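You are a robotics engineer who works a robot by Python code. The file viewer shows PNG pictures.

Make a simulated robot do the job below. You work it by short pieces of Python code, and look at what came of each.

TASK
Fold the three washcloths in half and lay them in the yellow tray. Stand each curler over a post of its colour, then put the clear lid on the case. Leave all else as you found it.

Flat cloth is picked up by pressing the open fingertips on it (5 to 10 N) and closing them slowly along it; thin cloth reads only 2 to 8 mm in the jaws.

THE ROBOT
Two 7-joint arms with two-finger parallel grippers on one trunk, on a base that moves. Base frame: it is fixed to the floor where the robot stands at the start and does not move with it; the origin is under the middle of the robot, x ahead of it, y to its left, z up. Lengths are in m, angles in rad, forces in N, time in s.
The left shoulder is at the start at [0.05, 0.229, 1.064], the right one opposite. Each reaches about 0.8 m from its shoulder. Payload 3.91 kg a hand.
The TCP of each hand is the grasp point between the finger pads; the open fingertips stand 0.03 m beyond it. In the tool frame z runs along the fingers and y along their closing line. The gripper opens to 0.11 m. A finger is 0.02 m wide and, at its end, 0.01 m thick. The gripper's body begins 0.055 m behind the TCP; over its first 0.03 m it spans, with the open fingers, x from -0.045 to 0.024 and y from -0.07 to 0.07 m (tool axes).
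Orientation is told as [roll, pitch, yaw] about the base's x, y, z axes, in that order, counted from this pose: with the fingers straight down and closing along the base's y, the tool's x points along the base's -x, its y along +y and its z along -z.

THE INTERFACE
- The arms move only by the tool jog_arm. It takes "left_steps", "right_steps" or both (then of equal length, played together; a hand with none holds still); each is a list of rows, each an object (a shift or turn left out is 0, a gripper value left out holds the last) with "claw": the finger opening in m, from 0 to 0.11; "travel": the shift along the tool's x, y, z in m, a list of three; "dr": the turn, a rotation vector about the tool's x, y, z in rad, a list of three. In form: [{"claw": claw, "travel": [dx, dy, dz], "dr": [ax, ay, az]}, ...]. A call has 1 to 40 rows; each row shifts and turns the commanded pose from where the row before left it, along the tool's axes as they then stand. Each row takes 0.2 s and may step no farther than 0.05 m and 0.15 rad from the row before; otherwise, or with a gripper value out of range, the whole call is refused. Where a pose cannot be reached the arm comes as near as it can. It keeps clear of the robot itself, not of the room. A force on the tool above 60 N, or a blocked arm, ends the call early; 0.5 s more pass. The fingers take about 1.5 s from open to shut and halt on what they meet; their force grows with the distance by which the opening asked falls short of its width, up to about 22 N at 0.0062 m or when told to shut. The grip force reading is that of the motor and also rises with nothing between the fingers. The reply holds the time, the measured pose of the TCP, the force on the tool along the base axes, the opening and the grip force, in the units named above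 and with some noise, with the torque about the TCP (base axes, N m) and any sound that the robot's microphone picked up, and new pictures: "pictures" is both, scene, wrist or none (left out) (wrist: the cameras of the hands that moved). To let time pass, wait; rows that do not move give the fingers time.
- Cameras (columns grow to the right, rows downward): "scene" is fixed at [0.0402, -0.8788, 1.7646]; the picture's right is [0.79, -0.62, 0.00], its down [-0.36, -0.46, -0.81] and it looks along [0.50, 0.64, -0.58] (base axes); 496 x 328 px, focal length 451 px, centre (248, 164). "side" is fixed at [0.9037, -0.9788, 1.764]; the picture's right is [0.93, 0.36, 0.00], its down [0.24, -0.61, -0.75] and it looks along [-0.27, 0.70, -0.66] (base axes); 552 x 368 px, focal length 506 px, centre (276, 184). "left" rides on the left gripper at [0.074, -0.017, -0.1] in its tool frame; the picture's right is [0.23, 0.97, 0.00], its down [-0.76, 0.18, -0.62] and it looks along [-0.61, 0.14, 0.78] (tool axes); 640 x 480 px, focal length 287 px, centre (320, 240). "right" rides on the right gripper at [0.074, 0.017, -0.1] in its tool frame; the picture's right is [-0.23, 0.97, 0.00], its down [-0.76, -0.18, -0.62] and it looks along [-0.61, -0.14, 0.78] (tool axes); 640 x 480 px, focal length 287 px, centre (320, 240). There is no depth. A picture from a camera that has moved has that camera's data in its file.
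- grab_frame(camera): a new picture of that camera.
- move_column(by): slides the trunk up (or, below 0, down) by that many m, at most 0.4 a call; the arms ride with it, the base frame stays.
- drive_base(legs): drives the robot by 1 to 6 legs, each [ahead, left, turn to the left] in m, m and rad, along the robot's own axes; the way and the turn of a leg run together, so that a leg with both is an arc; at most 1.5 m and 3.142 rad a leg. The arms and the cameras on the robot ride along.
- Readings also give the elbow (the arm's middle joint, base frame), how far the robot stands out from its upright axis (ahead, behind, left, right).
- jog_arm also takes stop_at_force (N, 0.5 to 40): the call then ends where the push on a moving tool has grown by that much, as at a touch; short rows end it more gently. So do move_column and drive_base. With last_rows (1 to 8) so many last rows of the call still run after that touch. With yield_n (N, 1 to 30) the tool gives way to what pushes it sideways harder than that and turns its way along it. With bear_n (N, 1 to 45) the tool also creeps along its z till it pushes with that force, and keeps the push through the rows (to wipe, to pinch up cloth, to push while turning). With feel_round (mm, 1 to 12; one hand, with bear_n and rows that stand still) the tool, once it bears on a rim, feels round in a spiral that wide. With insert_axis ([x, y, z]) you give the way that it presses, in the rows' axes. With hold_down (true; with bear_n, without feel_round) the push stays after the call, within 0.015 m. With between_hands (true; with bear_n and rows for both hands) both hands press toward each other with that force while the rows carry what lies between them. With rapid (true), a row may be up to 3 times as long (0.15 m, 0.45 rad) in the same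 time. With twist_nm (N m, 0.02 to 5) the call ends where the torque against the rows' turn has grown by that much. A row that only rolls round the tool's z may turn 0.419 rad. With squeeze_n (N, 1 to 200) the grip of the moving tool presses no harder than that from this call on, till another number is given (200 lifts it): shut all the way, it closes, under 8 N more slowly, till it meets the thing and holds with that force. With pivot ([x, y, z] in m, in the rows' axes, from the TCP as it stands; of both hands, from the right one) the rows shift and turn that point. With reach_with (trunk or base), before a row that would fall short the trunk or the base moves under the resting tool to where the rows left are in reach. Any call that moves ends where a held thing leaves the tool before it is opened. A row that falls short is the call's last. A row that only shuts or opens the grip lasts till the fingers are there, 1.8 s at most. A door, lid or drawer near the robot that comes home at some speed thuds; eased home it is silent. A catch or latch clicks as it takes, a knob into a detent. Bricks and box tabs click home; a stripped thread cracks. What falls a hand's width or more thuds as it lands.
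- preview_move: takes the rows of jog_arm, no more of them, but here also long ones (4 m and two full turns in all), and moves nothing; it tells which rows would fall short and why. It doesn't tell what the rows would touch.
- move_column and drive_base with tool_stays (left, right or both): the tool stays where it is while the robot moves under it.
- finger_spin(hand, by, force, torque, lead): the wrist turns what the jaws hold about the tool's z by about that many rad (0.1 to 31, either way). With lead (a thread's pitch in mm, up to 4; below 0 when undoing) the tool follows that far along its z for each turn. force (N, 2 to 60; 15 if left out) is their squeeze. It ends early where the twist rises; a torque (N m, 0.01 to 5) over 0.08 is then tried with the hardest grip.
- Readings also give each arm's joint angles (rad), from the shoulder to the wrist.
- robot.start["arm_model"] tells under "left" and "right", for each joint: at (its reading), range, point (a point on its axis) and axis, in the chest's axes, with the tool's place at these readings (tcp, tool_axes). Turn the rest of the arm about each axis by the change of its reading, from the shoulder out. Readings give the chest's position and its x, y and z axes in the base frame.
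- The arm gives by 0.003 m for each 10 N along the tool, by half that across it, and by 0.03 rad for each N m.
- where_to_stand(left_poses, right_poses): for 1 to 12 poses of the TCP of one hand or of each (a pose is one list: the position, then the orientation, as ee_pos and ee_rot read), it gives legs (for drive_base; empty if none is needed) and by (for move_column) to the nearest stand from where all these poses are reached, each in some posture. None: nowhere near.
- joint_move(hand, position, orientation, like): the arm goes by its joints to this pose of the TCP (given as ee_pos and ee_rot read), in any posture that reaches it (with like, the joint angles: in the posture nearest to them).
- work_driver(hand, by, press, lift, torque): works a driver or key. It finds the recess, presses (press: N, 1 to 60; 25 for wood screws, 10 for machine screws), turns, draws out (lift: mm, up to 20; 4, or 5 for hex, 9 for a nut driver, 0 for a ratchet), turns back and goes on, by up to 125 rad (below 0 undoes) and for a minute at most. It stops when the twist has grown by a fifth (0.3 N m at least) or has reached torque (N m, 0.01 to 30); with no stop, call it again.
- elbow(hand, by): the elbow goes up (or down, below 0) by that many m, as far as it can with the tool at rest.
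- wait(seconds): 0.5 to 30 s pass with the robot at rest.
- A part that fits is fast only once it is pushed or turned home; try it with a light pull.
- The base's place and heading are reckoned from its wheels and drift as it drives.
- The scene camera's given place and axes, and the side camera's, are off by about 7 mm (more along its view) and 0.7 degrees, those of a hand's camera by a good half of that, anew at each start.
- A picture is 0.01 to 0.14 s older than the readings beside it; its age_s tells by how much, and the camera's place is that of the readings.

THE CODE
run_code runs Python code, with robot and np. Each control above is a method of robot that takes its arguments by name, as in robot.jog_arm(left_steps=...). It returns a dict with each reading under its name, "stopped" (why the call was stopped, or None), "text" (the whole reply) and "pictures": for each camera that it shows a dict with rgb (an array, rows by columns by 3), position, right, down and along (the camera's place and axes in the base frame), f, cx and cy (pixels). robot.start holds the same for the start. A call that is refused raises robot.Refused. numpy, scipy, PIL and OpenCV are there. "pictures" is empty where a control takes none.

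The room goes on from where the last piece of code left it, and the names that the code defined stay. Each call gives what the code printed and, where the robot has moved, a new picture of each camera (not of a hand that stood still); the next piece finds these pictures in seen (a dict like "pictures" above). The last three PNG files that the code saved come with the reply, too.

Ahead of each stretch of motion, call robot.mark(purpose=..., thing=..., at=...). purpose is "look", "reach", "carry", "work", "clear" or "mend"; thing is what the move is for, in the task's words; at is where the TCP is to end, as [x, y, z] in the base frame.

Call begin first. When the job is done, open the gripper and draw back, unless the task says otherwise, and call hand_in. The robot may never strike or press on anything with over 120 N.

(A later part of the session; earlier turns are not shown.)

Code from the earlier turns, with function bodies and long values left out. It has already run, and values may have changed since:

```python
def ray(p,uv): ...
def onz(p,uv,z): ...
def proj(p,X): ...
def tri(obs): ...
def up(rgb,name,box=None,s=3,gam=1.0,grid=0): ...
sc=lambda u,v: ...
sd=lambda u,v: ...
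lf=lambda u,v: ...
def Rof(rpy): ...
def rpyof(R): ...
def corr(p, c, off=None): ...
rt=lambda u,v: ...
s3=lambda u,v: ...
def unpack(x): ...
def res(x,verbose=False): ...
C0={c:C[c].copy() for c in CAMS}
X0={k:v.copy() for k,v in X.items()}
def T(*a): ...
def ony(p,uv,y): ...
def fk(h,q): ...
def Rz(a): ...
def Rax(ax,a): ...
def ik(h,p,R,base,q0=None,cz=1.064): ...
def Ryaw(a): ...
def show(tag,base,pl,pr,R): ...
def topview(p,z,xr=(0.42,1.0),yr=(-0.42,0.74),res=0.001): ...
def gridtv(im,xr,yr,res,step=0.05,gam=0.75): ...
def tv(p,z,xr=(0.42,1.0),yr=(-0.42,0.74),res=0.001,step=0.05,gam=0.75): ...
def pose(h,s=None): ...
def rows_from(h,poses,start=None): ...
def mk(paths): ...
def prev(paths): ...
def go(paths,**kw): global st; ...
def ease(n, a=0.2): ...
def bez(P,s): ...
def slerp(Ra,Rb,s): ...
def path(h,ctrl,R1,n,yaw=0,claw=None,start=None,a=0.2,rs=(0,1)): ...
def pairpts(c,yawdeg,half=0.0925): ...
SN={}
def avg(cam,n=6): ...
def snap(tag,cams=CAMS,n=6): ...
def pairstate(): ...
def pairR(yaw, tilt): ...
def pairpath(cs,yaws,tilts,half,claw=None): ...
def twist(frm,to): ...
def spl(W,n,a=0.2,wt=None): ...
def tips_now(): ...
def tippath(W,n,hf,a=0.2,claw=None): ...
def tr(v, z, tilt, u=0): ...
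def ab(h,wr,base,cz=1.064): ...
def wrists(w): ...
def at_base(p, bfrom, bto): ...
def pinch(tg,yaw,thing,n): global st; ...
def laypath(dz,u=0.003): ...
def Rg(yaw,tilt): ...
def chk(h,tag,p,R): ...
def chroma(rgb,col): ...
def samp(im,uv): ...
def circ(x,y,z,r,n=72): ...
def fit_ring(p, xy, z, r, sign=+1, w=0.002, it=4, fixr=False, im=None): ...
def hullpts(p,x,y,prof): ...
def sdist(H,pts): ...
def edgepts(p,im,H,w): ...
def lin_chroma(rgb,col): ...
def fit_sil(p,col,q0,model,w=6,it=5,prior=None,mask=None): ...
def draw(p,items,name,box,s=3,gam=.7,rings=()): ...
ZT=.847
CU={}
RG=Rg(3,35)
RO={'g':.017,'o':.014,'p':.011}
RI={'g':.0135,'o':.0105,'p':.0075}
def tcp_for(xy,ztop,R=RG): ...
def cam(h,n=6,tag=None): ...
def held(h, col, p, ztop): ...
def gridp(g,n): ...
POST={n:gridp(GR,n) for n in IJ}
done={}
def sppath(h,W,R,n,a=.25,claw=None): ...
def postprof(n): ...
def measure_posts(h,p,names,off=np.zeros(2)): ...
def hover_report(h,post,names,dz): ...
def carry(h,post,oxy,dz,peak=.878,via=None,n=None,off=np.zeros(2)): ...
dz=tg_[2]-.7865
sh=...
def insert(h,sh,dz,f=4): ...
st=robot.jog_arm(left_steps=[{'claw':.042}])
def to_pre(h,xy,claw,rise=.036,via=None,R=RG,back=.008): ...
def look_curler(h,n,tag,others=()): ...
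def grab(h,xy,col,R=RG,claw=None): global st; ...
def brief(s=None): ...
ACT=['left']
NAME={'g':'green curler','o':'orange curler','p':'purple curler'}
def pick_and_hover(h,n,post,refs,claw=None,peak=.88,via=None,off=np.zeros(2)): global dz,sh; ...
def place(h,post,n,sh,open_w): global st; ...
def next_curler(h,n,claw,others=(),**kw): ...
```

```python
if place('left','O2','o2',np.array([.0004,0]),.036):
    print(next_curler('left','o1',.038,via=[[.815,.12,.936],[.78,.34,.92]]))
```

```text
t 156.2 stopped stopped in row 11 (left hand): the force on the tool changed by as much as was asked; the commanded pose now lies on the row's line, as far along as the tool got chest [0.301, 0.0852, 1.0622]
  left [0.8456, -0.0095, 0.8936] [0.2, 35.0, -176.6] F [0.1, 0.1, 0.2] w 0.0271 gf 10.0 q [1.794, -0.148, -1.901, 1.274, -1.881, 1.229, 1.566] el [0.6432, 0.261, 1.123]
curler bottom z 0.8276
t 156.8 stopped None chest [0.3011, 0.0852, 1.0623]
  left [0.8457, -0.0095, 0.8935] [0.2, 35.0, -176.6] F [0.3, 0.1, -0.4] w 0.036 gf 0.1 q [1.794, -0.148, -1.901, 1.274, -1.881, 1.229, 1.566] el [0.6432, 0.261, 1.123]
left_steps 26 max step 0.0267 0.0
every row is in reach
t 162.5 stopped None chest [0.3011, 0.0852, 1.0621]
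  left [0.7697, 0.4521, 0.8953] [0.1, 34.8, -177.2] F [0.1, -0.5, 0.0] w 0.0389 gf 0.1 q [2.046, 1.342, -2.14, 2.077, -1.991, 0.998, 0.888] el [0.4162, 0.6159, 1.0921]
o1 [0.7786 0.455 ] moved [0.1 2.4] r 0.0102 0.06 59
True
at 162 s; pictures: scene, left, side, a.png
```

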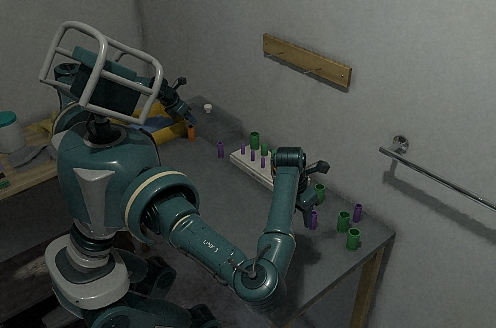

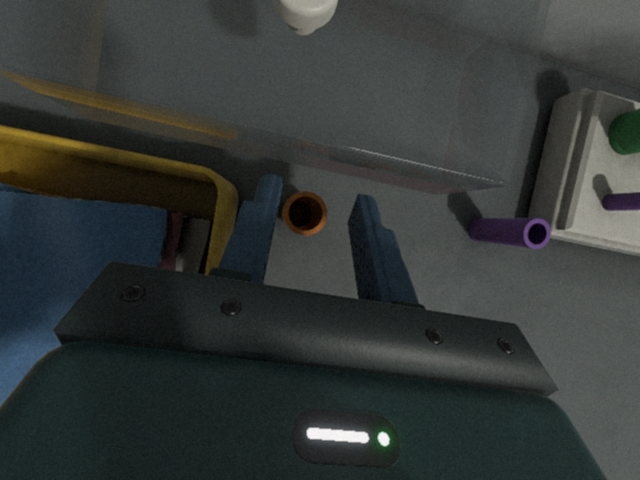

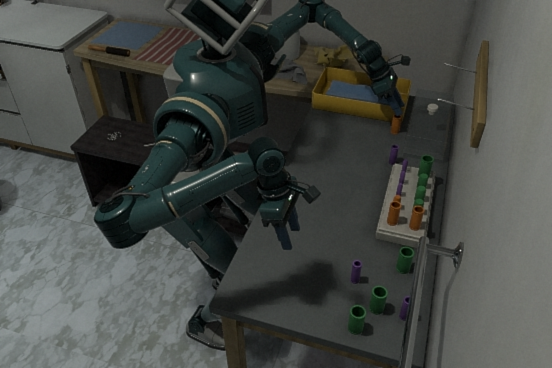

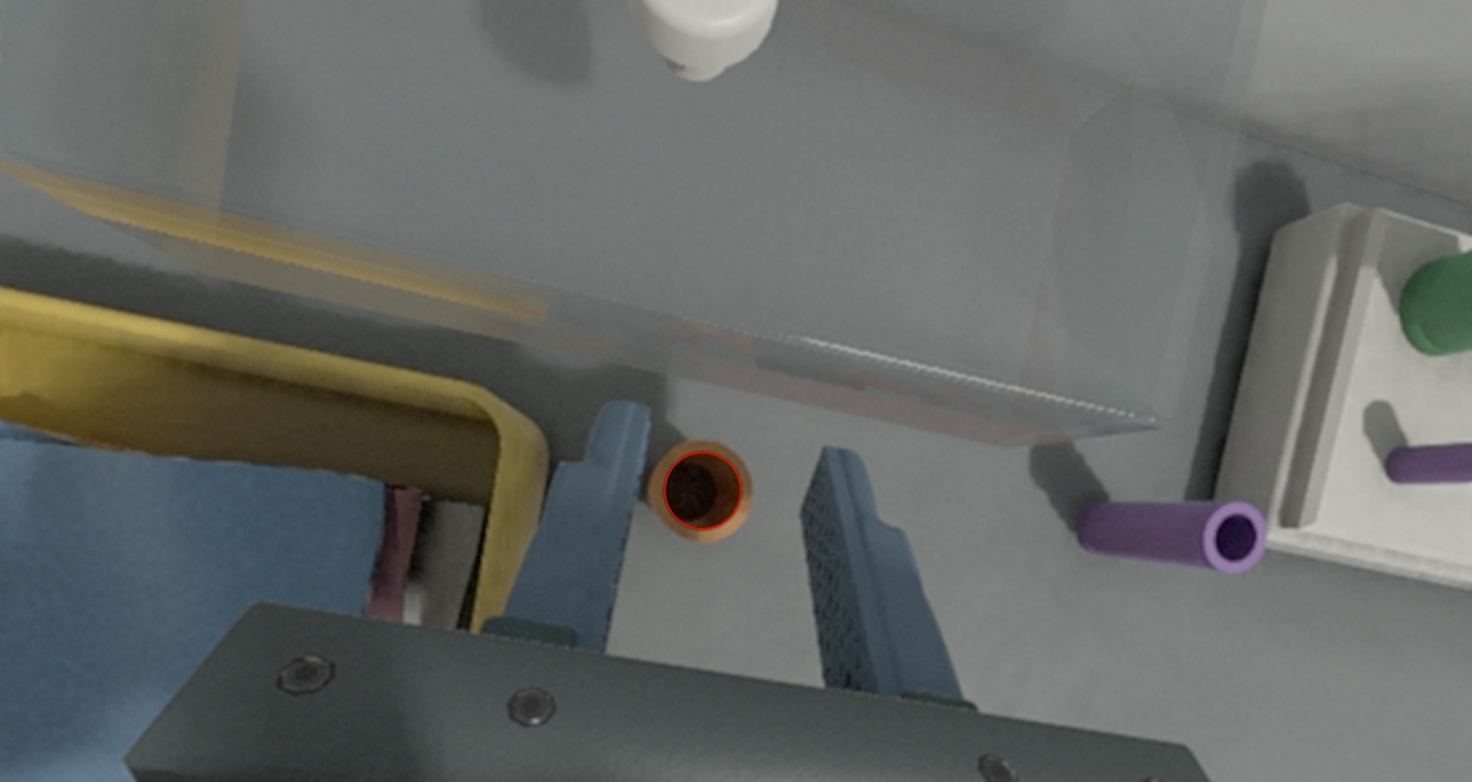

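```python
pick_and_hover('left','o1','O1',['G2','G3','G4','P3','P2'],off=np.array([-.0025,0]))
```

```text
t 163.9 stopped None chest [0.3011, 0.0852, 1.0621]
  left [0.7678, 0.4545, 0.8523] [-0.4, 35.2, -177.0] F [0.4, 0.1, -0.7] w 0.0389 gf 0.1 q [1.937, 1.333, -2.169, 2.07, -2.135, 0.911, 0.977] el [0.421, 0.616, 1.084]
width 0.0267 11.0 None
held ring [0.7784 0.4554] vs nominal [0.0002 0.0002] r 0.0103 0.11 48
left_steps 28 max step 0.024 0.0
every row is in reach
t 170.8 stopped None chest [0.3009, 0.0852, 1.0635]
  left [0.8429, 0.0445, 0.9381] [0.2, 35.0, -177.1] F [0.3, 0.1, -0.1] w 0.0267 gf 9.8 q [1.873, 0.047, -1.841, 1.473, -1.864, 1.276, 1.529] el [0.642, 0.32, 1.151]
held ring [0.8533 0.0452] vs nominal [0.0001 0.0003] r 0.0103 0.12 51
   G2 [-2.6 -0.5] 0.28 112
   G3 [-2.5 -0.5] 0.3 79
   G4 [-2.5 -0.4] 0.11 62
   P3 [-2.  -0.6] 0.49 48
   P2 [-2. -1.] 0.47 67
post [0.8540261  0.04448849] needed shift mm [ 0.7 -0.8]
at 171 s; pictures: scene, left, side, a.png, b.png
```

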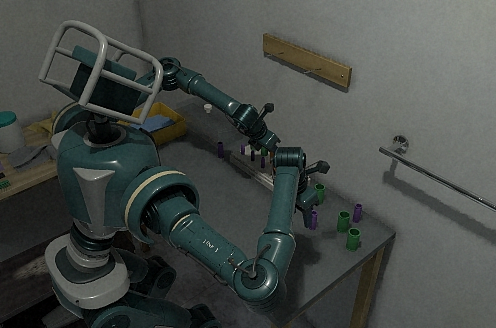

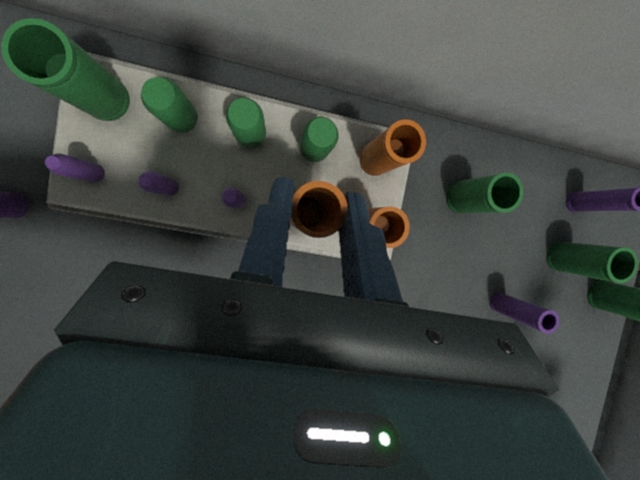

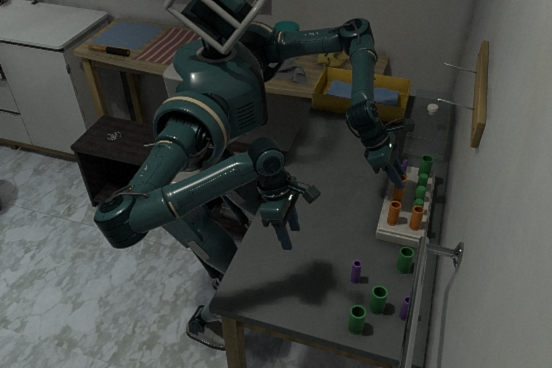

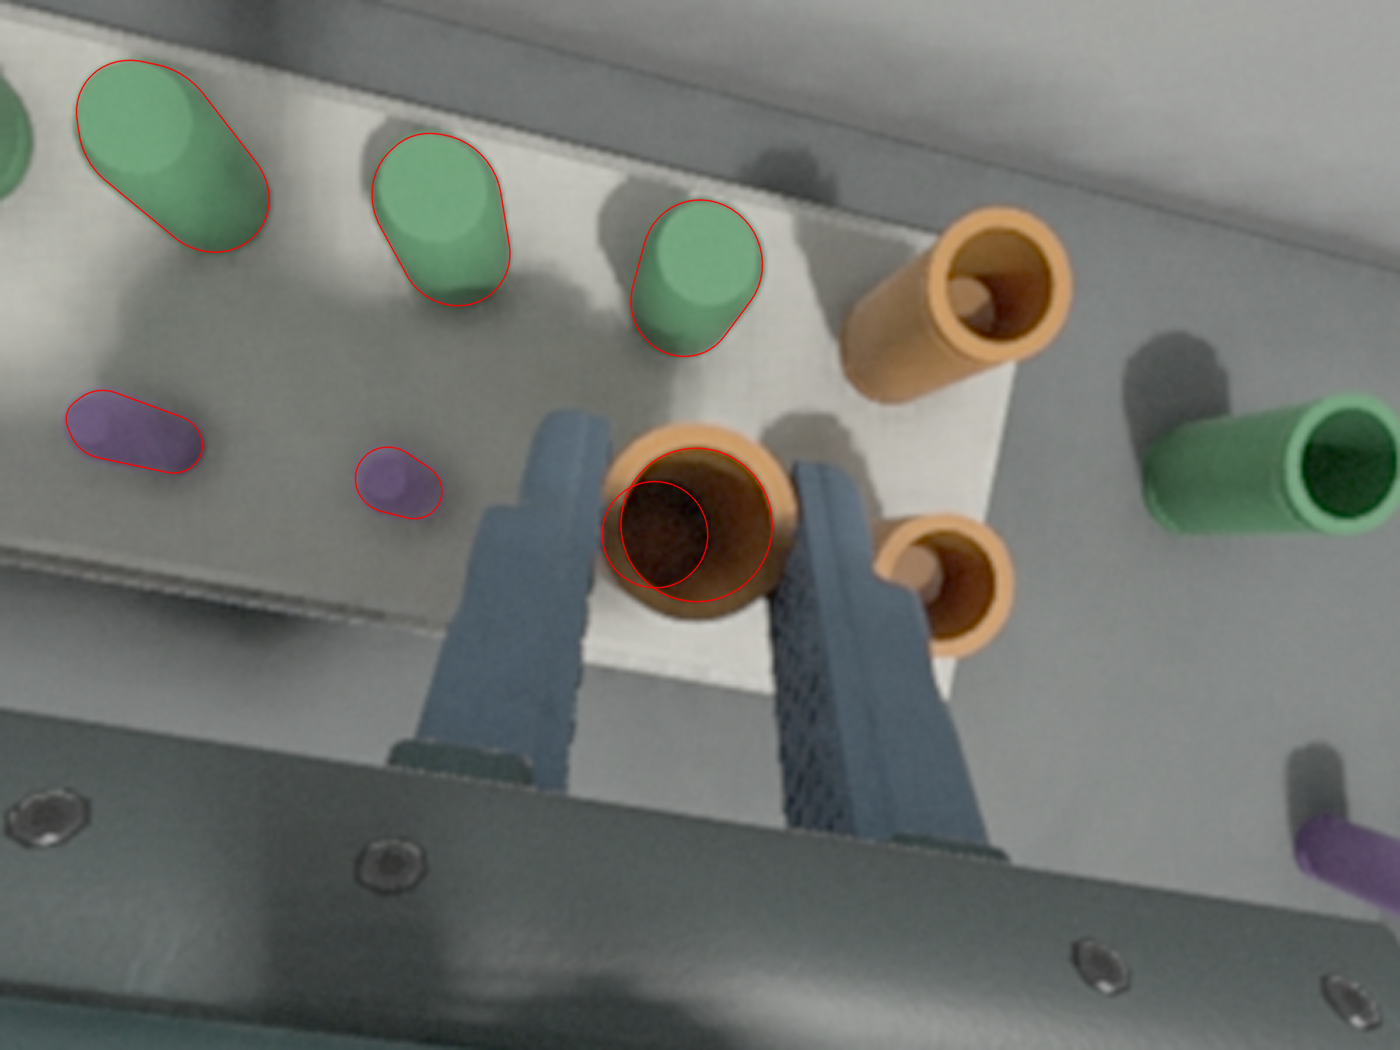

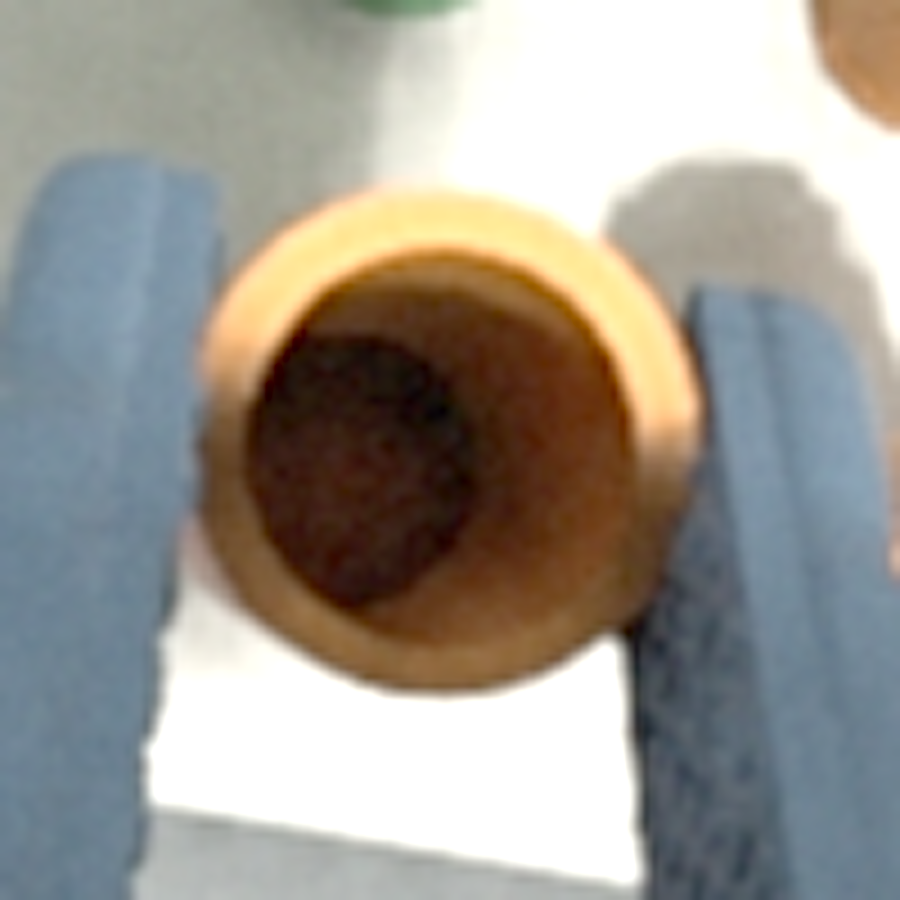

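```python
if place('left','O1','o1',np.array([.0005,-.0006]),.035):
    print(next_curler('left','p1',.032))
```

```text
t 173.7 stopped stopped in row 11 (left hand): the force on the tool changed by as much as was asked; the commanded pose now lies on the row's line, as far along as the tool got chest [0.3008, 0.0852, 1.0634]
  left [0.8438, 0.0434, 0.8941] [0.3, 35.1, -176.6] F [0.2, 0.3, 0.6] w 0.0267 gf 10.3 q [1.799, 0.028, -1.892, 1.466, -1.943, 1.236, 1.59] el [0.648, 0.3148, 1.1269]
curler bottom z 0.8281
t 174.2 stopped None chest [0.3009, 0.0852, 1.0634]
  left [0.8438, 0.0435, 0.8941] [0.3, 35.1, -176.6] F [0.6, 0.3, -0.1] w 0.0347 gf 0.1 q [1.799, 0.028, -1.892, 1.466, -1.943, 1.236, 1.59] el [0.648, 0.3148, 1.1269]
left_steps 17 max step 0.0232 0.0
every row is in reach
t 177.9 stopped None chest [0.3008, 0.0853, 1.0636]
  left [0.7933, 0.2888, 0.8953] [-0.1, 34.7, -176.9] F [0.7, -0.1, 0.0] w 0.0317 gf 0.1 q [1.911, 0.831, -2.014, 2.08, -2.084, 1.141, 1.428] el [0.549, 0.5391, 1.1299]
p1 [0.8039 0.288 ] moved [ 0.4 -1.5] r 0.0073 0.08 60
True
at 178 s; pictures: scene, left, side, a.png
```

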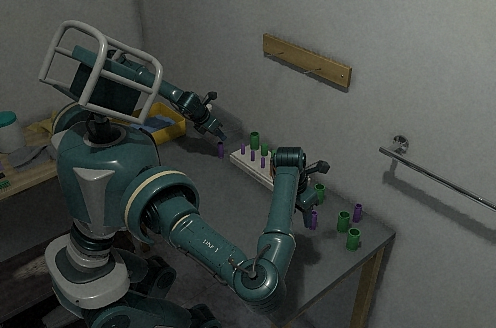

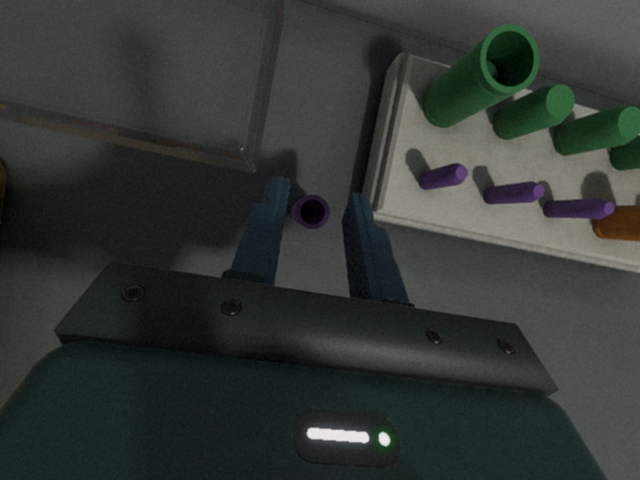

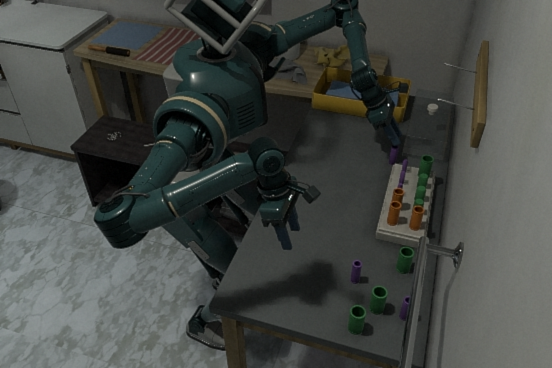

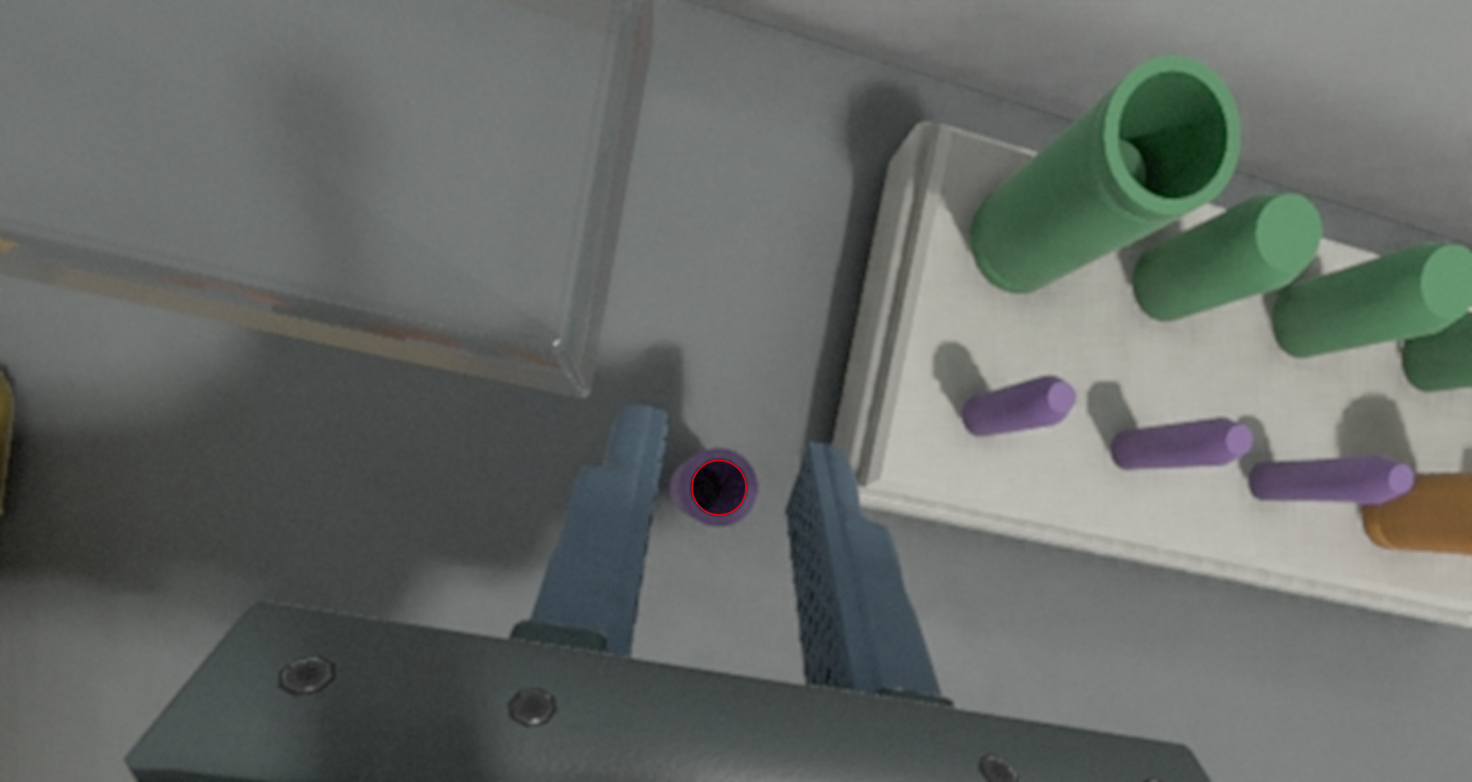

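```python
pick_and_hover('left','p1','P1',['G2','G3','P3','G4'],off=np.array([-.001,-.0003]))
```

```text
t 179.3 stopped None chest [0.3009, 0.0852, 1.0639]
  left [0.7939, 0.2882, 0.8522] [0.1, 35.1, -177.2] F [0.1, 0.0, -0.3] w 0.0317 gf 0.0 q [1.82, 0.813, -2.061, 2.065, -2.22, 1.086, 1.499] el [0.5578, 0.536, 1.1099]
width 0.0215 10.7 None
held ring [0.8037 0.2887] vs nominal [-0.0004 -0.0001] r 0.0074 0.08 51
left_steps 13 max step 0.0182 0.001
every row is in reach
t 183.3 stopped None chest [0.3009, 0.0852, 1.063]
  left [0.8379, 0.2068, 0.9359] [0.3, 35.1, -177.1] F [0.2, 0.4, -0.5] w 0.0215 gf 10.5 q [1.937, 0.536, -1.929, 1.836, -1.927, 1.182, 1.426] el [0.599, 0.4662, 1.1551]
held ring [0.848  0.2073] vs nominal [-0.0003  0.    ] r 0.0074 0.11 54
   G2 [-1.5  0. ] 0.28 74
   G3 [-1.4  0.3] 0.3 85
   P3 [-0.6  1. ] 0.1 62
   G4 [-1.4  0.9] 0.3 103
post [0.847334   0.20810345] needed shift mm [-0.7  0.8]
at 183 s; pictures: scene, left, side, a.png, b.png
```

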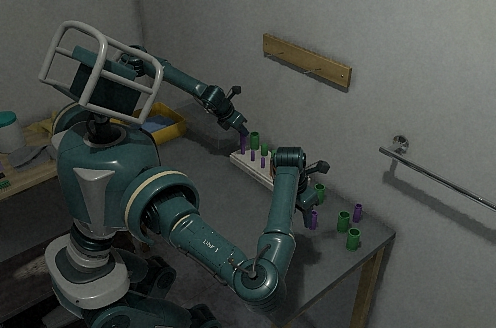

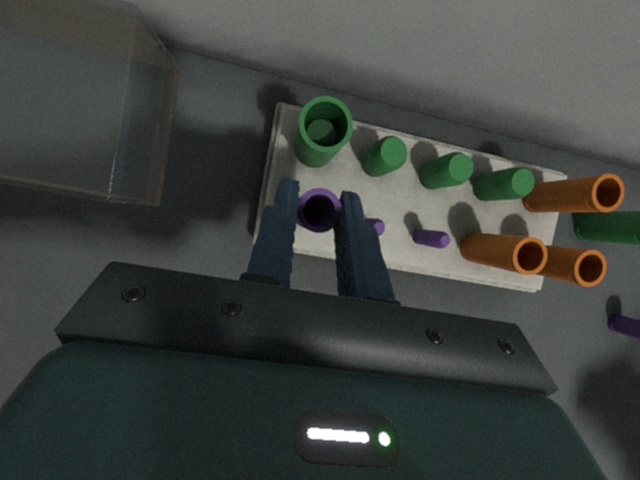

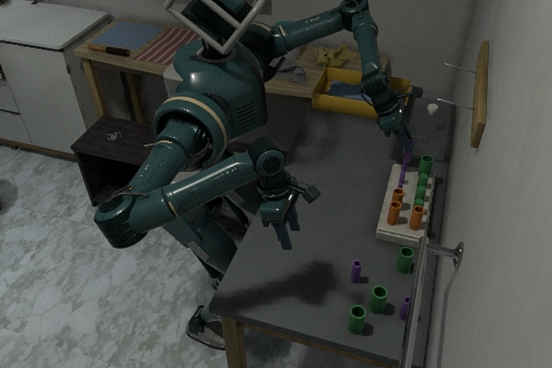

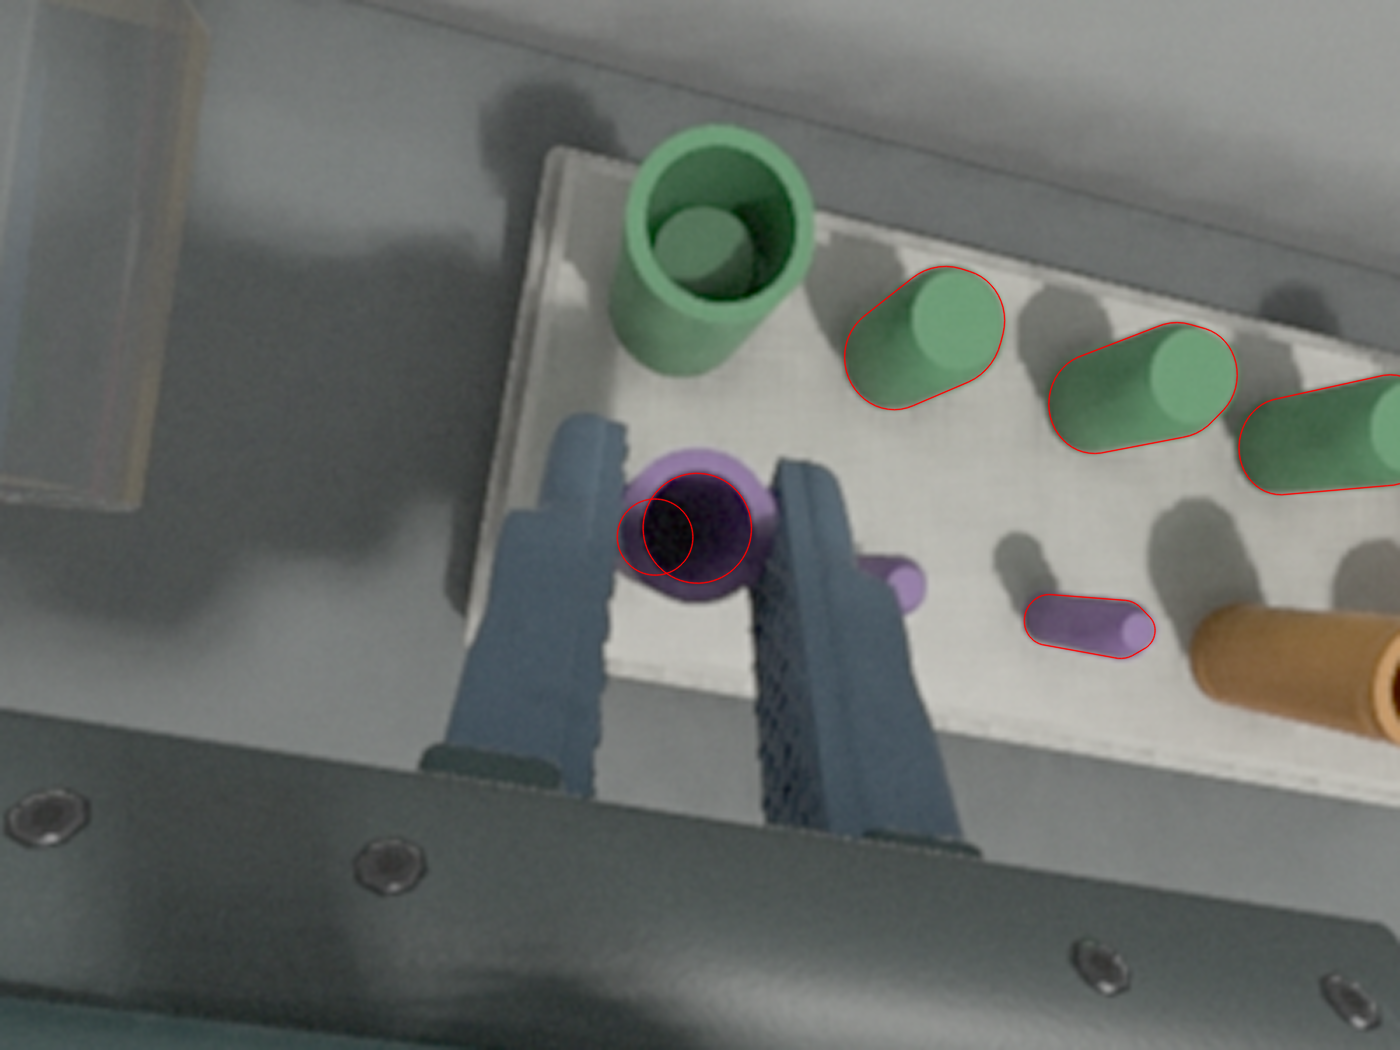

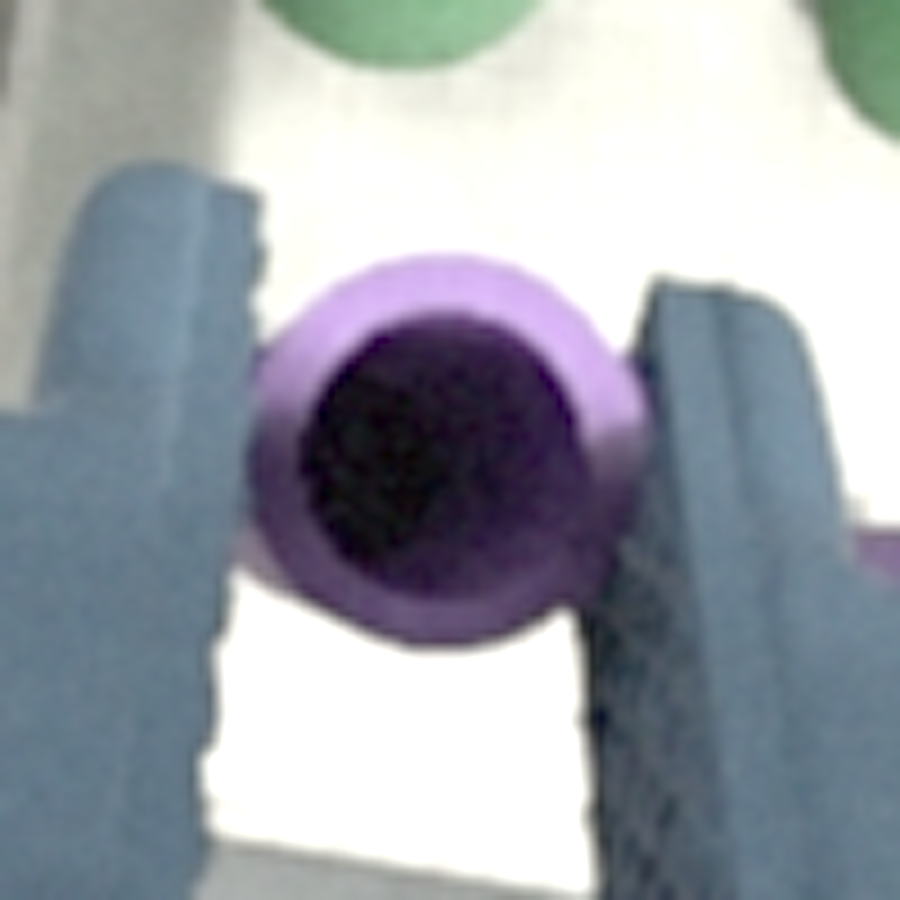

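```python
print(place('left','P1','p1',np.array([-.0003,.0005]),.031))
p=corr(SN['hO1']['left'],C0['left']); p2_=corr(SN['hO3']['left'],C0['left'])
for n in('g2','g3','g4','p2','p3'):
    for pp in(p,p2_):
        c,r,e,k=fit_ring(pp,X0[n][:2]+[.006,0],ZT,RI[n[0]],w=.005); print(n,np.round(c,4),round(r,4),round(e,2),k)
CU.update({'g2':np.array([.911,-.114])})
e=tcp_for(CU['g2'],ZT)+[0,0,.042]
pa={'right':path('right',[e+[-.06,-.03,.07],e],RG,16)}
tail=[(np.array([.897,.156,.95]),RG,None)]
print(robot.preview_move(**mk({'right':pa['right']+tail}))['text'])
b=np.array([*st['chest position'][:2],st['robot x, y, heading'][2]])
qa,er,el,wr=ik('right',e,RG,b,np.array([1.4,.7,-1.5,1.5,-2,1,.8])); print(qa,er,el)
q0=np.array(st['right_joint angles'])
for s in np.linspace(0,1,9):
    t,R,pp,_=fk('right',q0+(qa-q0)*s); o=np.array([b[0],b[1],1.063]); print(np.round(Rz(b[2])@t+o,3),np.round(Rz(b[2])@R[:,2],2),np.round(Rz(b[2])@pp[3]+o,2))
```

```text
t 186.1 stopped stopped in row 11 (left hand): the force on the tool changed by as much as was asked; the commanded pose now lies on the row's line, as far along as the tool got chest [0.3008, 0.0852, 1.063]
  left [0.8376, 0.2069, 0.8931] [-0.1, 34.7, -176.8] F [0.5, -0.1, 0.6] w 0.0215 gf 10.7 q [1.854, 0.522, -1.962, 1.833, -2.026, 1.154, 1.491] el [0.608, 0.463, 1.1331]
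curler bottom z 0.8273
t 186.7 stopped None chest [0.3009, 0.0852, 1.063]
  left [0.8376, 0.207, 0.8929] [-0.1, 34.7, -176.8] F [0.4, -0.1, -0.3] w 0.0314 gf 0.0 q [1.854, 0.522, -1.962, 1.834, -2.026, 1.155, 1.491] el [0.608, 0.463, 1.1331]
True
g2 [ 0.9107 -0.1156] 0.0128 0.16 60
g2 [ 0.9113 -0.1162] 0.0128 0.12 60
g3 [ 0.8766 -0.2496] 0.0125 0.16 60
g3 [ 0.8776 -0.2507] 0.0125 0.13 60
g4 [ 0.8427 -0.3244] 0.0111 0.37 29
g4 [ 0.8465 -0.3159] 0.0124 0.21 60
p2 [ 0.8113 -0.1899] 0.0064 0.13 60
p2 [ 0.8084 -0.1941] 0.0051 0.37 43
p3 [ 0.9391 -0.2502] 0.0068 0.2 46
p3 [ 0.94   -0.2506] 0.0067 0.13 60
right hand would fall short: row 17 (row 17: joint 1, 2 at its end (1 is at the shoulder); short by 0.222 m and 0.0 rad; another posture of the arm reaches the last pose; with reach_with the robot looks for a place from which the rows are in reach)
[ 1.49489104  0.8064349  -1.510186    1.69005924 -2.10778364  1.19747314
  0.9498481 ] 1.8175354423073952e-06 [ 0.59227438 -0.34528994  1.04780959]
[ 0.659 -0.271  0.985] [ 0.26  0.01 -0.97] [ 0.39 -0.45  1.08]
[ 0.684 -0.281  0.964] [ 0.3   0.08 -0.95] [ 0.39 -0.45  1.05]
[ 0.712 -0.278  0.94 ] [ 0.33  0.15 -0.93] [ 0.4  -0.45  1.02]
[ 0.744 -0.262  0.917] [ 0.35  0.19 -0.92] [ 0.43 -0.44  1.  ]
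[ 0.777 -0.234  0.898] [ 0.38  0.22 -0.9 ] [ 0.46 -0.42  0.98]
[ 0.81  -0.2    0.886] [ 0.4   0.22 -0.89] [ 0.49 -0.41  0.98]
[ 0.841 -0.165  0.88 ] [ 0.44  0.18 -0.88] [ 0.53 -0.39  0.99]
[ 0.871 -0.134  0.883] [ 0.49  0.12 -0.86] [ 0.57 -0.37  1.01]
[ 0.901 -0.115  0.894] [ 0.57  0.03 -0.82] [ 0.59 -0.35  1.05]
at 187 s; pictures: scene, left, side
```

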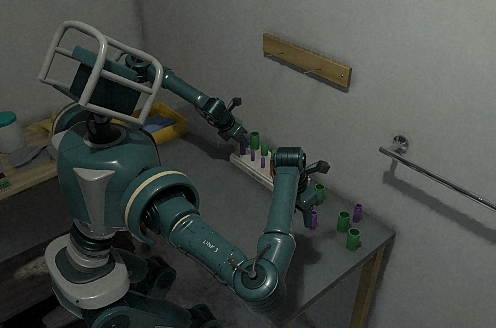

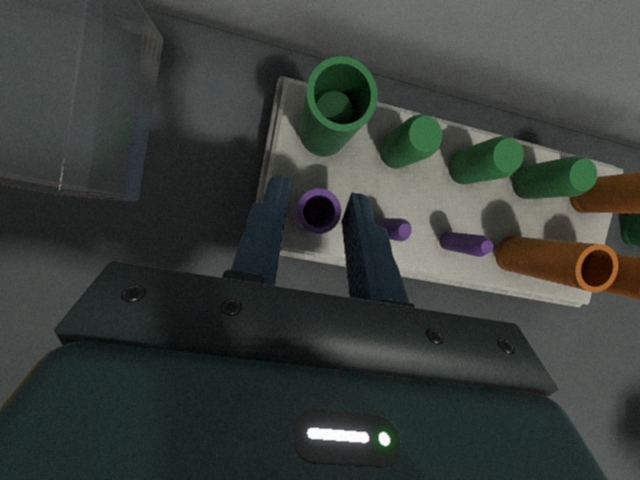

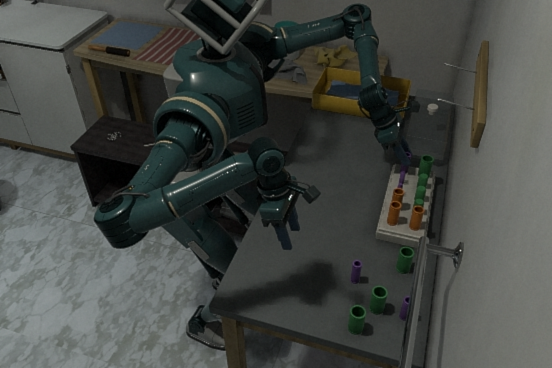

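```python
t=pose('left')[0]; e=np.array([.862,.482,.955])
robot.mark(purpose='clear',thing='purple curler',at=[float(v) for v in e])
pa=sppath('left',[t+[-.004,0,.02],t+[-.008,.012,.04],np.array([.84,.36,.96]),e],RG,18)
pa['left']=[(p,R_,.05 if i>5 else None) for i,(p,R_,_) in enumerate(pa['left'])]
if prev(pa):
    go(pa); pk=cam('left',10,tag='knob0'); draw(pk,[],'a.png',(0,0,640,340),2.3,.6)
    e=np.array([.85,-.125,.955])
    qa,er,el,wr=ik('right',e,RG,b,np.array([1.5,.8,-1.5,1.5,-2,1,.8])); print(qa,er,el)
    q0=np.array(st['right_joint angles'])
    zs=[fk('right',q0+(qa-q0)*s)[0][2]+1.063 for s in np.linspace(0,1,9)]; print(np.round(zs,3))
    if min(zs)>.915:
        ACT=['right']
        robot.mark(purpose='reach',thing='green curler',at=[float(v) for v in tcp_for(CU['g2'],ZT)])
        st=robot.joint_move(hand='right',position=[float(v) for v in e],orientation=[float(v) for v in rpyof(RG)],like=[float(v) for v in qa]); brief()
        p=cam('right',tag='r0'); items=[]
        CU.update({'g2':np.array([.911,-.116]),'g3':np.array([.877,-.252]),'g4':np.array([.846,-.318]),'p2':np.array([.811,-.191]),'p3':np.array([.939,-.252])})
        for n in('g2','g3','g4','p2','p3'):
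            c,r,e_,k=fit_ring(p,CU[n],ZT,RI[n[0]],w=.007,it=6); print(n,np.round(c,4),round(r,4),round(e_,2),k); items.append(proj(p,circ(*c,ZT,r)))
        draw(p,items,'b.png',(0,0,640,340),2.3,.6)
```

```text
left_steps 18 max step 0.0238 0.0
every row is in reach
t 190.6 stopped None chest [0.3007, 0.0853, 1.062]
  left [0.861, 0.4823, 0.956] [0.0, 35.1, -176.8] F [0.4, -0.2, -0.1] w 0.0505 gf 0.0 q [1.984, 1.129, -1.957, 1.658, -1.738, 1.026, 0.616] el [0.4748, 0.592, 1.115]
[ 1.63155276  0.92991666 -1.49562712  1.90442119 -2.00030043  1.32583631
  0.99396636] 2.7679902298097923e-06 [ 0.56556738 -0.37270849  1.07768134]
[0.986 0.971 0.955 0.942 0.933 0.931 0.933 0.941 0.954]
t 194.4 stopped None chest [0.3009, 0.0851, 1.0641]
  right [0.85, -0.1246, 0.9551] [0.0, 35.2, -177.0] F [-0.8, 0.8, -0.8] w 0.0472 gf 0.0 q [1.588, 0.93, -1.443, 1.908, -2.018, 1.347, 0.984] el [0.567, -0.3719, 1.0699]
g2 [ 0.9063 -0.1167] 0.0137 0.07 60
g3 [ 0.871  -0.2533] 0.0134 0.06 60
g4 [ 0.8387 -0.3193] 0.0134 0.1 42
p2 [ 0.8113 -0.1915] 0.0063 0.22 41
p3 [ 0.9338 -0.2532] 0.0075 0.11 60
at 194 s; pictures: scene, right, left, side, a.png, b.png
```

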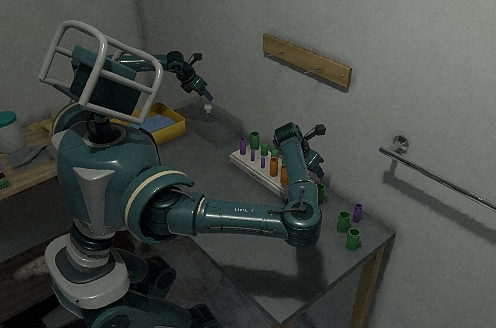

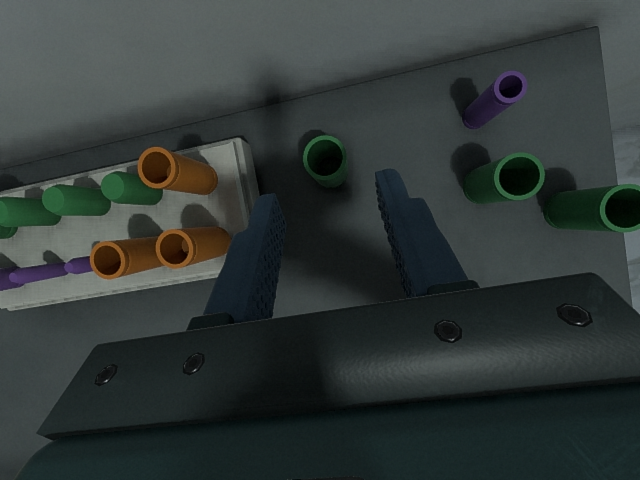

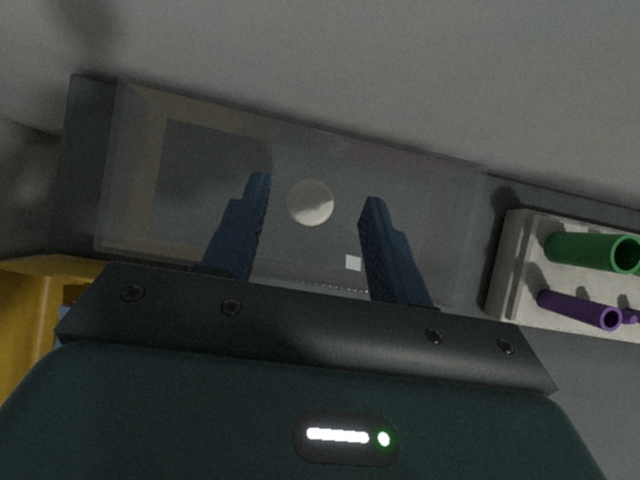

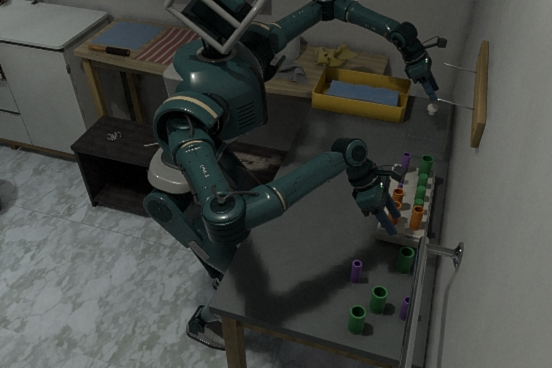

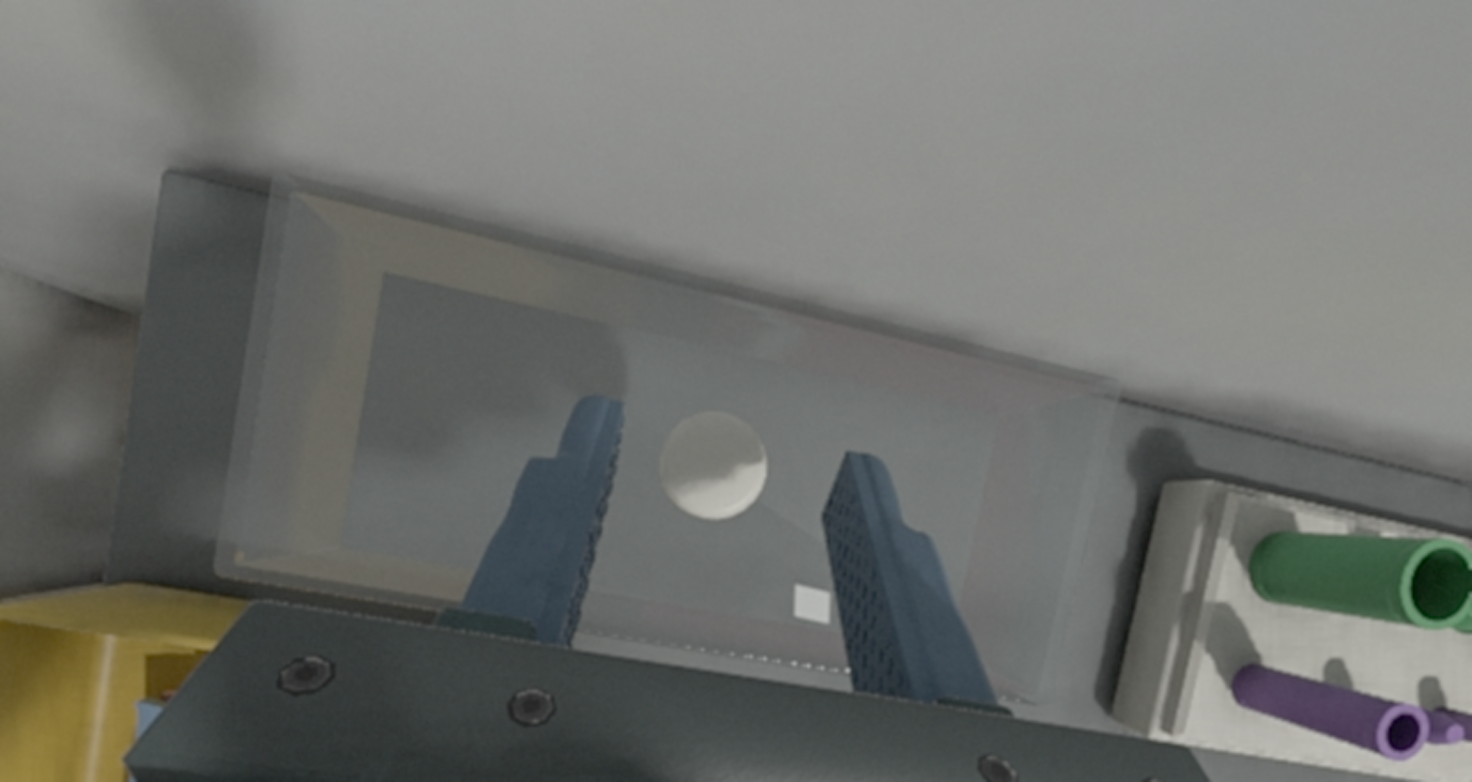

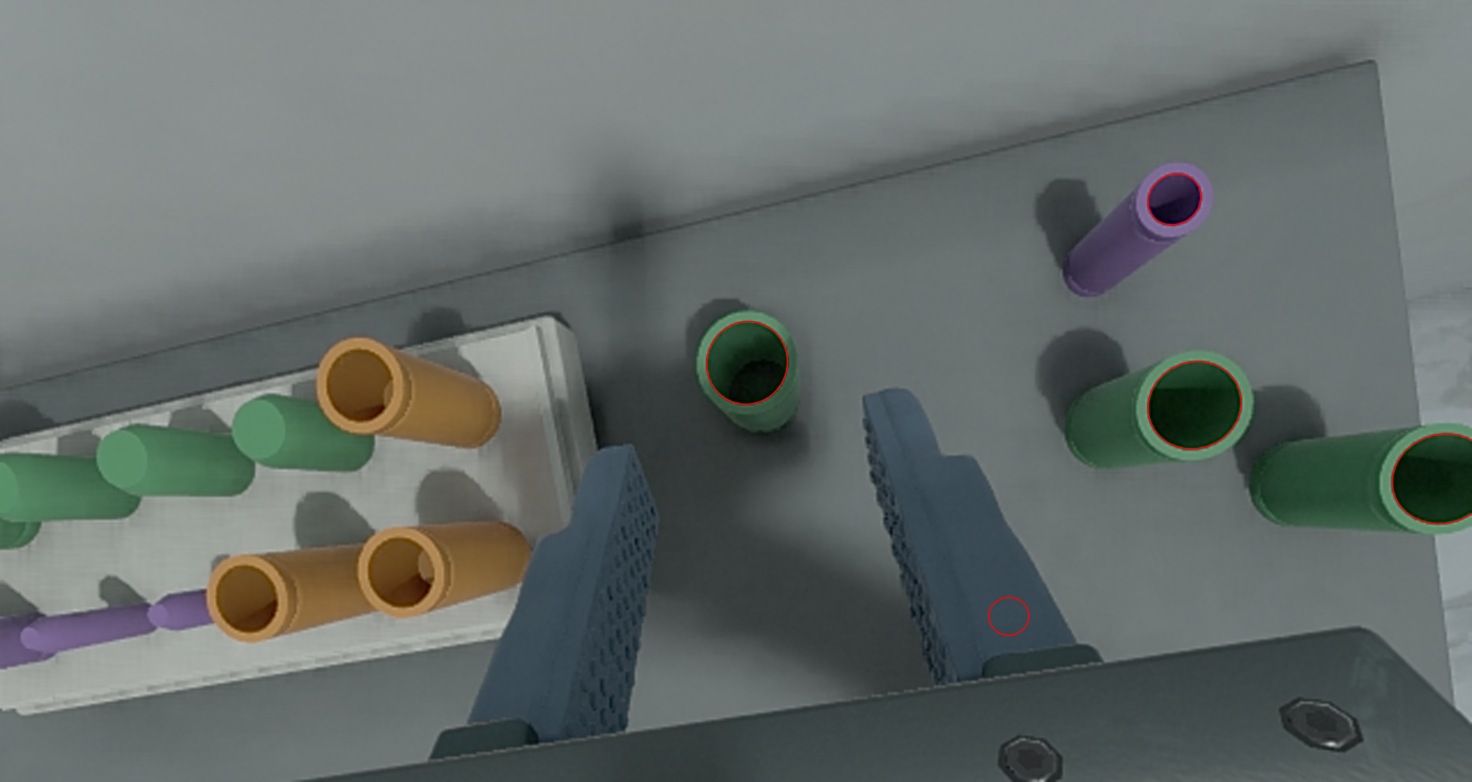

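```python
CU.update({'g2':np.array([.9063,-.1167]),'g3':np.array([.871,-.2533]),'g4':np.array([.8387,-.3193]),'p2':np.array([.805,-.193]),'p3':np.array([.9338,-.2532])})
def ring_refs(p,names,off):
    out={};items=[]
    for n in names:
        c,r,e,k=fit_ring(p,POST[n]+off,.886,RI[n[0].lower()],w=.004); out[n]=c-POST[n]; print('   ring',n,np.round(out[n]*1000,1),round(r,4),round(e,2),k); items.append(proj(p,circ(*c,.886,r)))
    return out,items
ring_refs(p,['O1','O2','O3'],np.array([-.007,0])); measure_posts('right',p,['G3','G4'],np.array([-.007,0]))
e=tcp_for(CU['g2'],ZT)+[0,0,.042]
pa={'right':path('right',[e+[-.01,0,.035],e],RG,7)}
if prev(pa):
    go(pa); p,ok=look_curler('right','g2','preg2',['g3','p3']); print(ok)
    ring_refs(p,['O2','O3'],np.array([-.007,0]))
```

```text
ring O1 [-6.1  2.6] 0.0109 0.07 60
   ring O2 [-6.8  2.7] 0.0108 0.07 60
   ring O3 [-5.8  3.5] 0.0109 0.07 60
   G3 [-5.5  6.3] 0.49 89
   G4 [-5.5  6.4] 0.2 88
right_steps 7 max step 0.0141 0.001
every row is in reach
t 196.0 stopped None chest [0.301, 0.0852, 1.0642]
  right [0.8962, -0.1181, 0.8944] [0.2, 34.7, -176.9] F [-0.6, 0.3, -0.9] w 0.0472 gf 0.1 q [1.477, 0.822, -1.487, 1.709, -2.114, 1.215, 0.944] el [0.5899, -0.3481, 1.045]
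g2 [ 0.907  -0.1171] moved [ 0.7 -0.4] r 0.0137 0.05 59
  other g3 [ 0.8722 -0.252 ] 0.0133 0.1 60
  other p3 [ 0.9343 -0.2521] 0.0075 0.05 60
True
   ring O2 [-6.4  2. ] 0.0109 0.17 47
   ring O3 [-5.5  2.9] 0.011 0.07 60
at 196 s; pictures: scene, right, side, a.png
```

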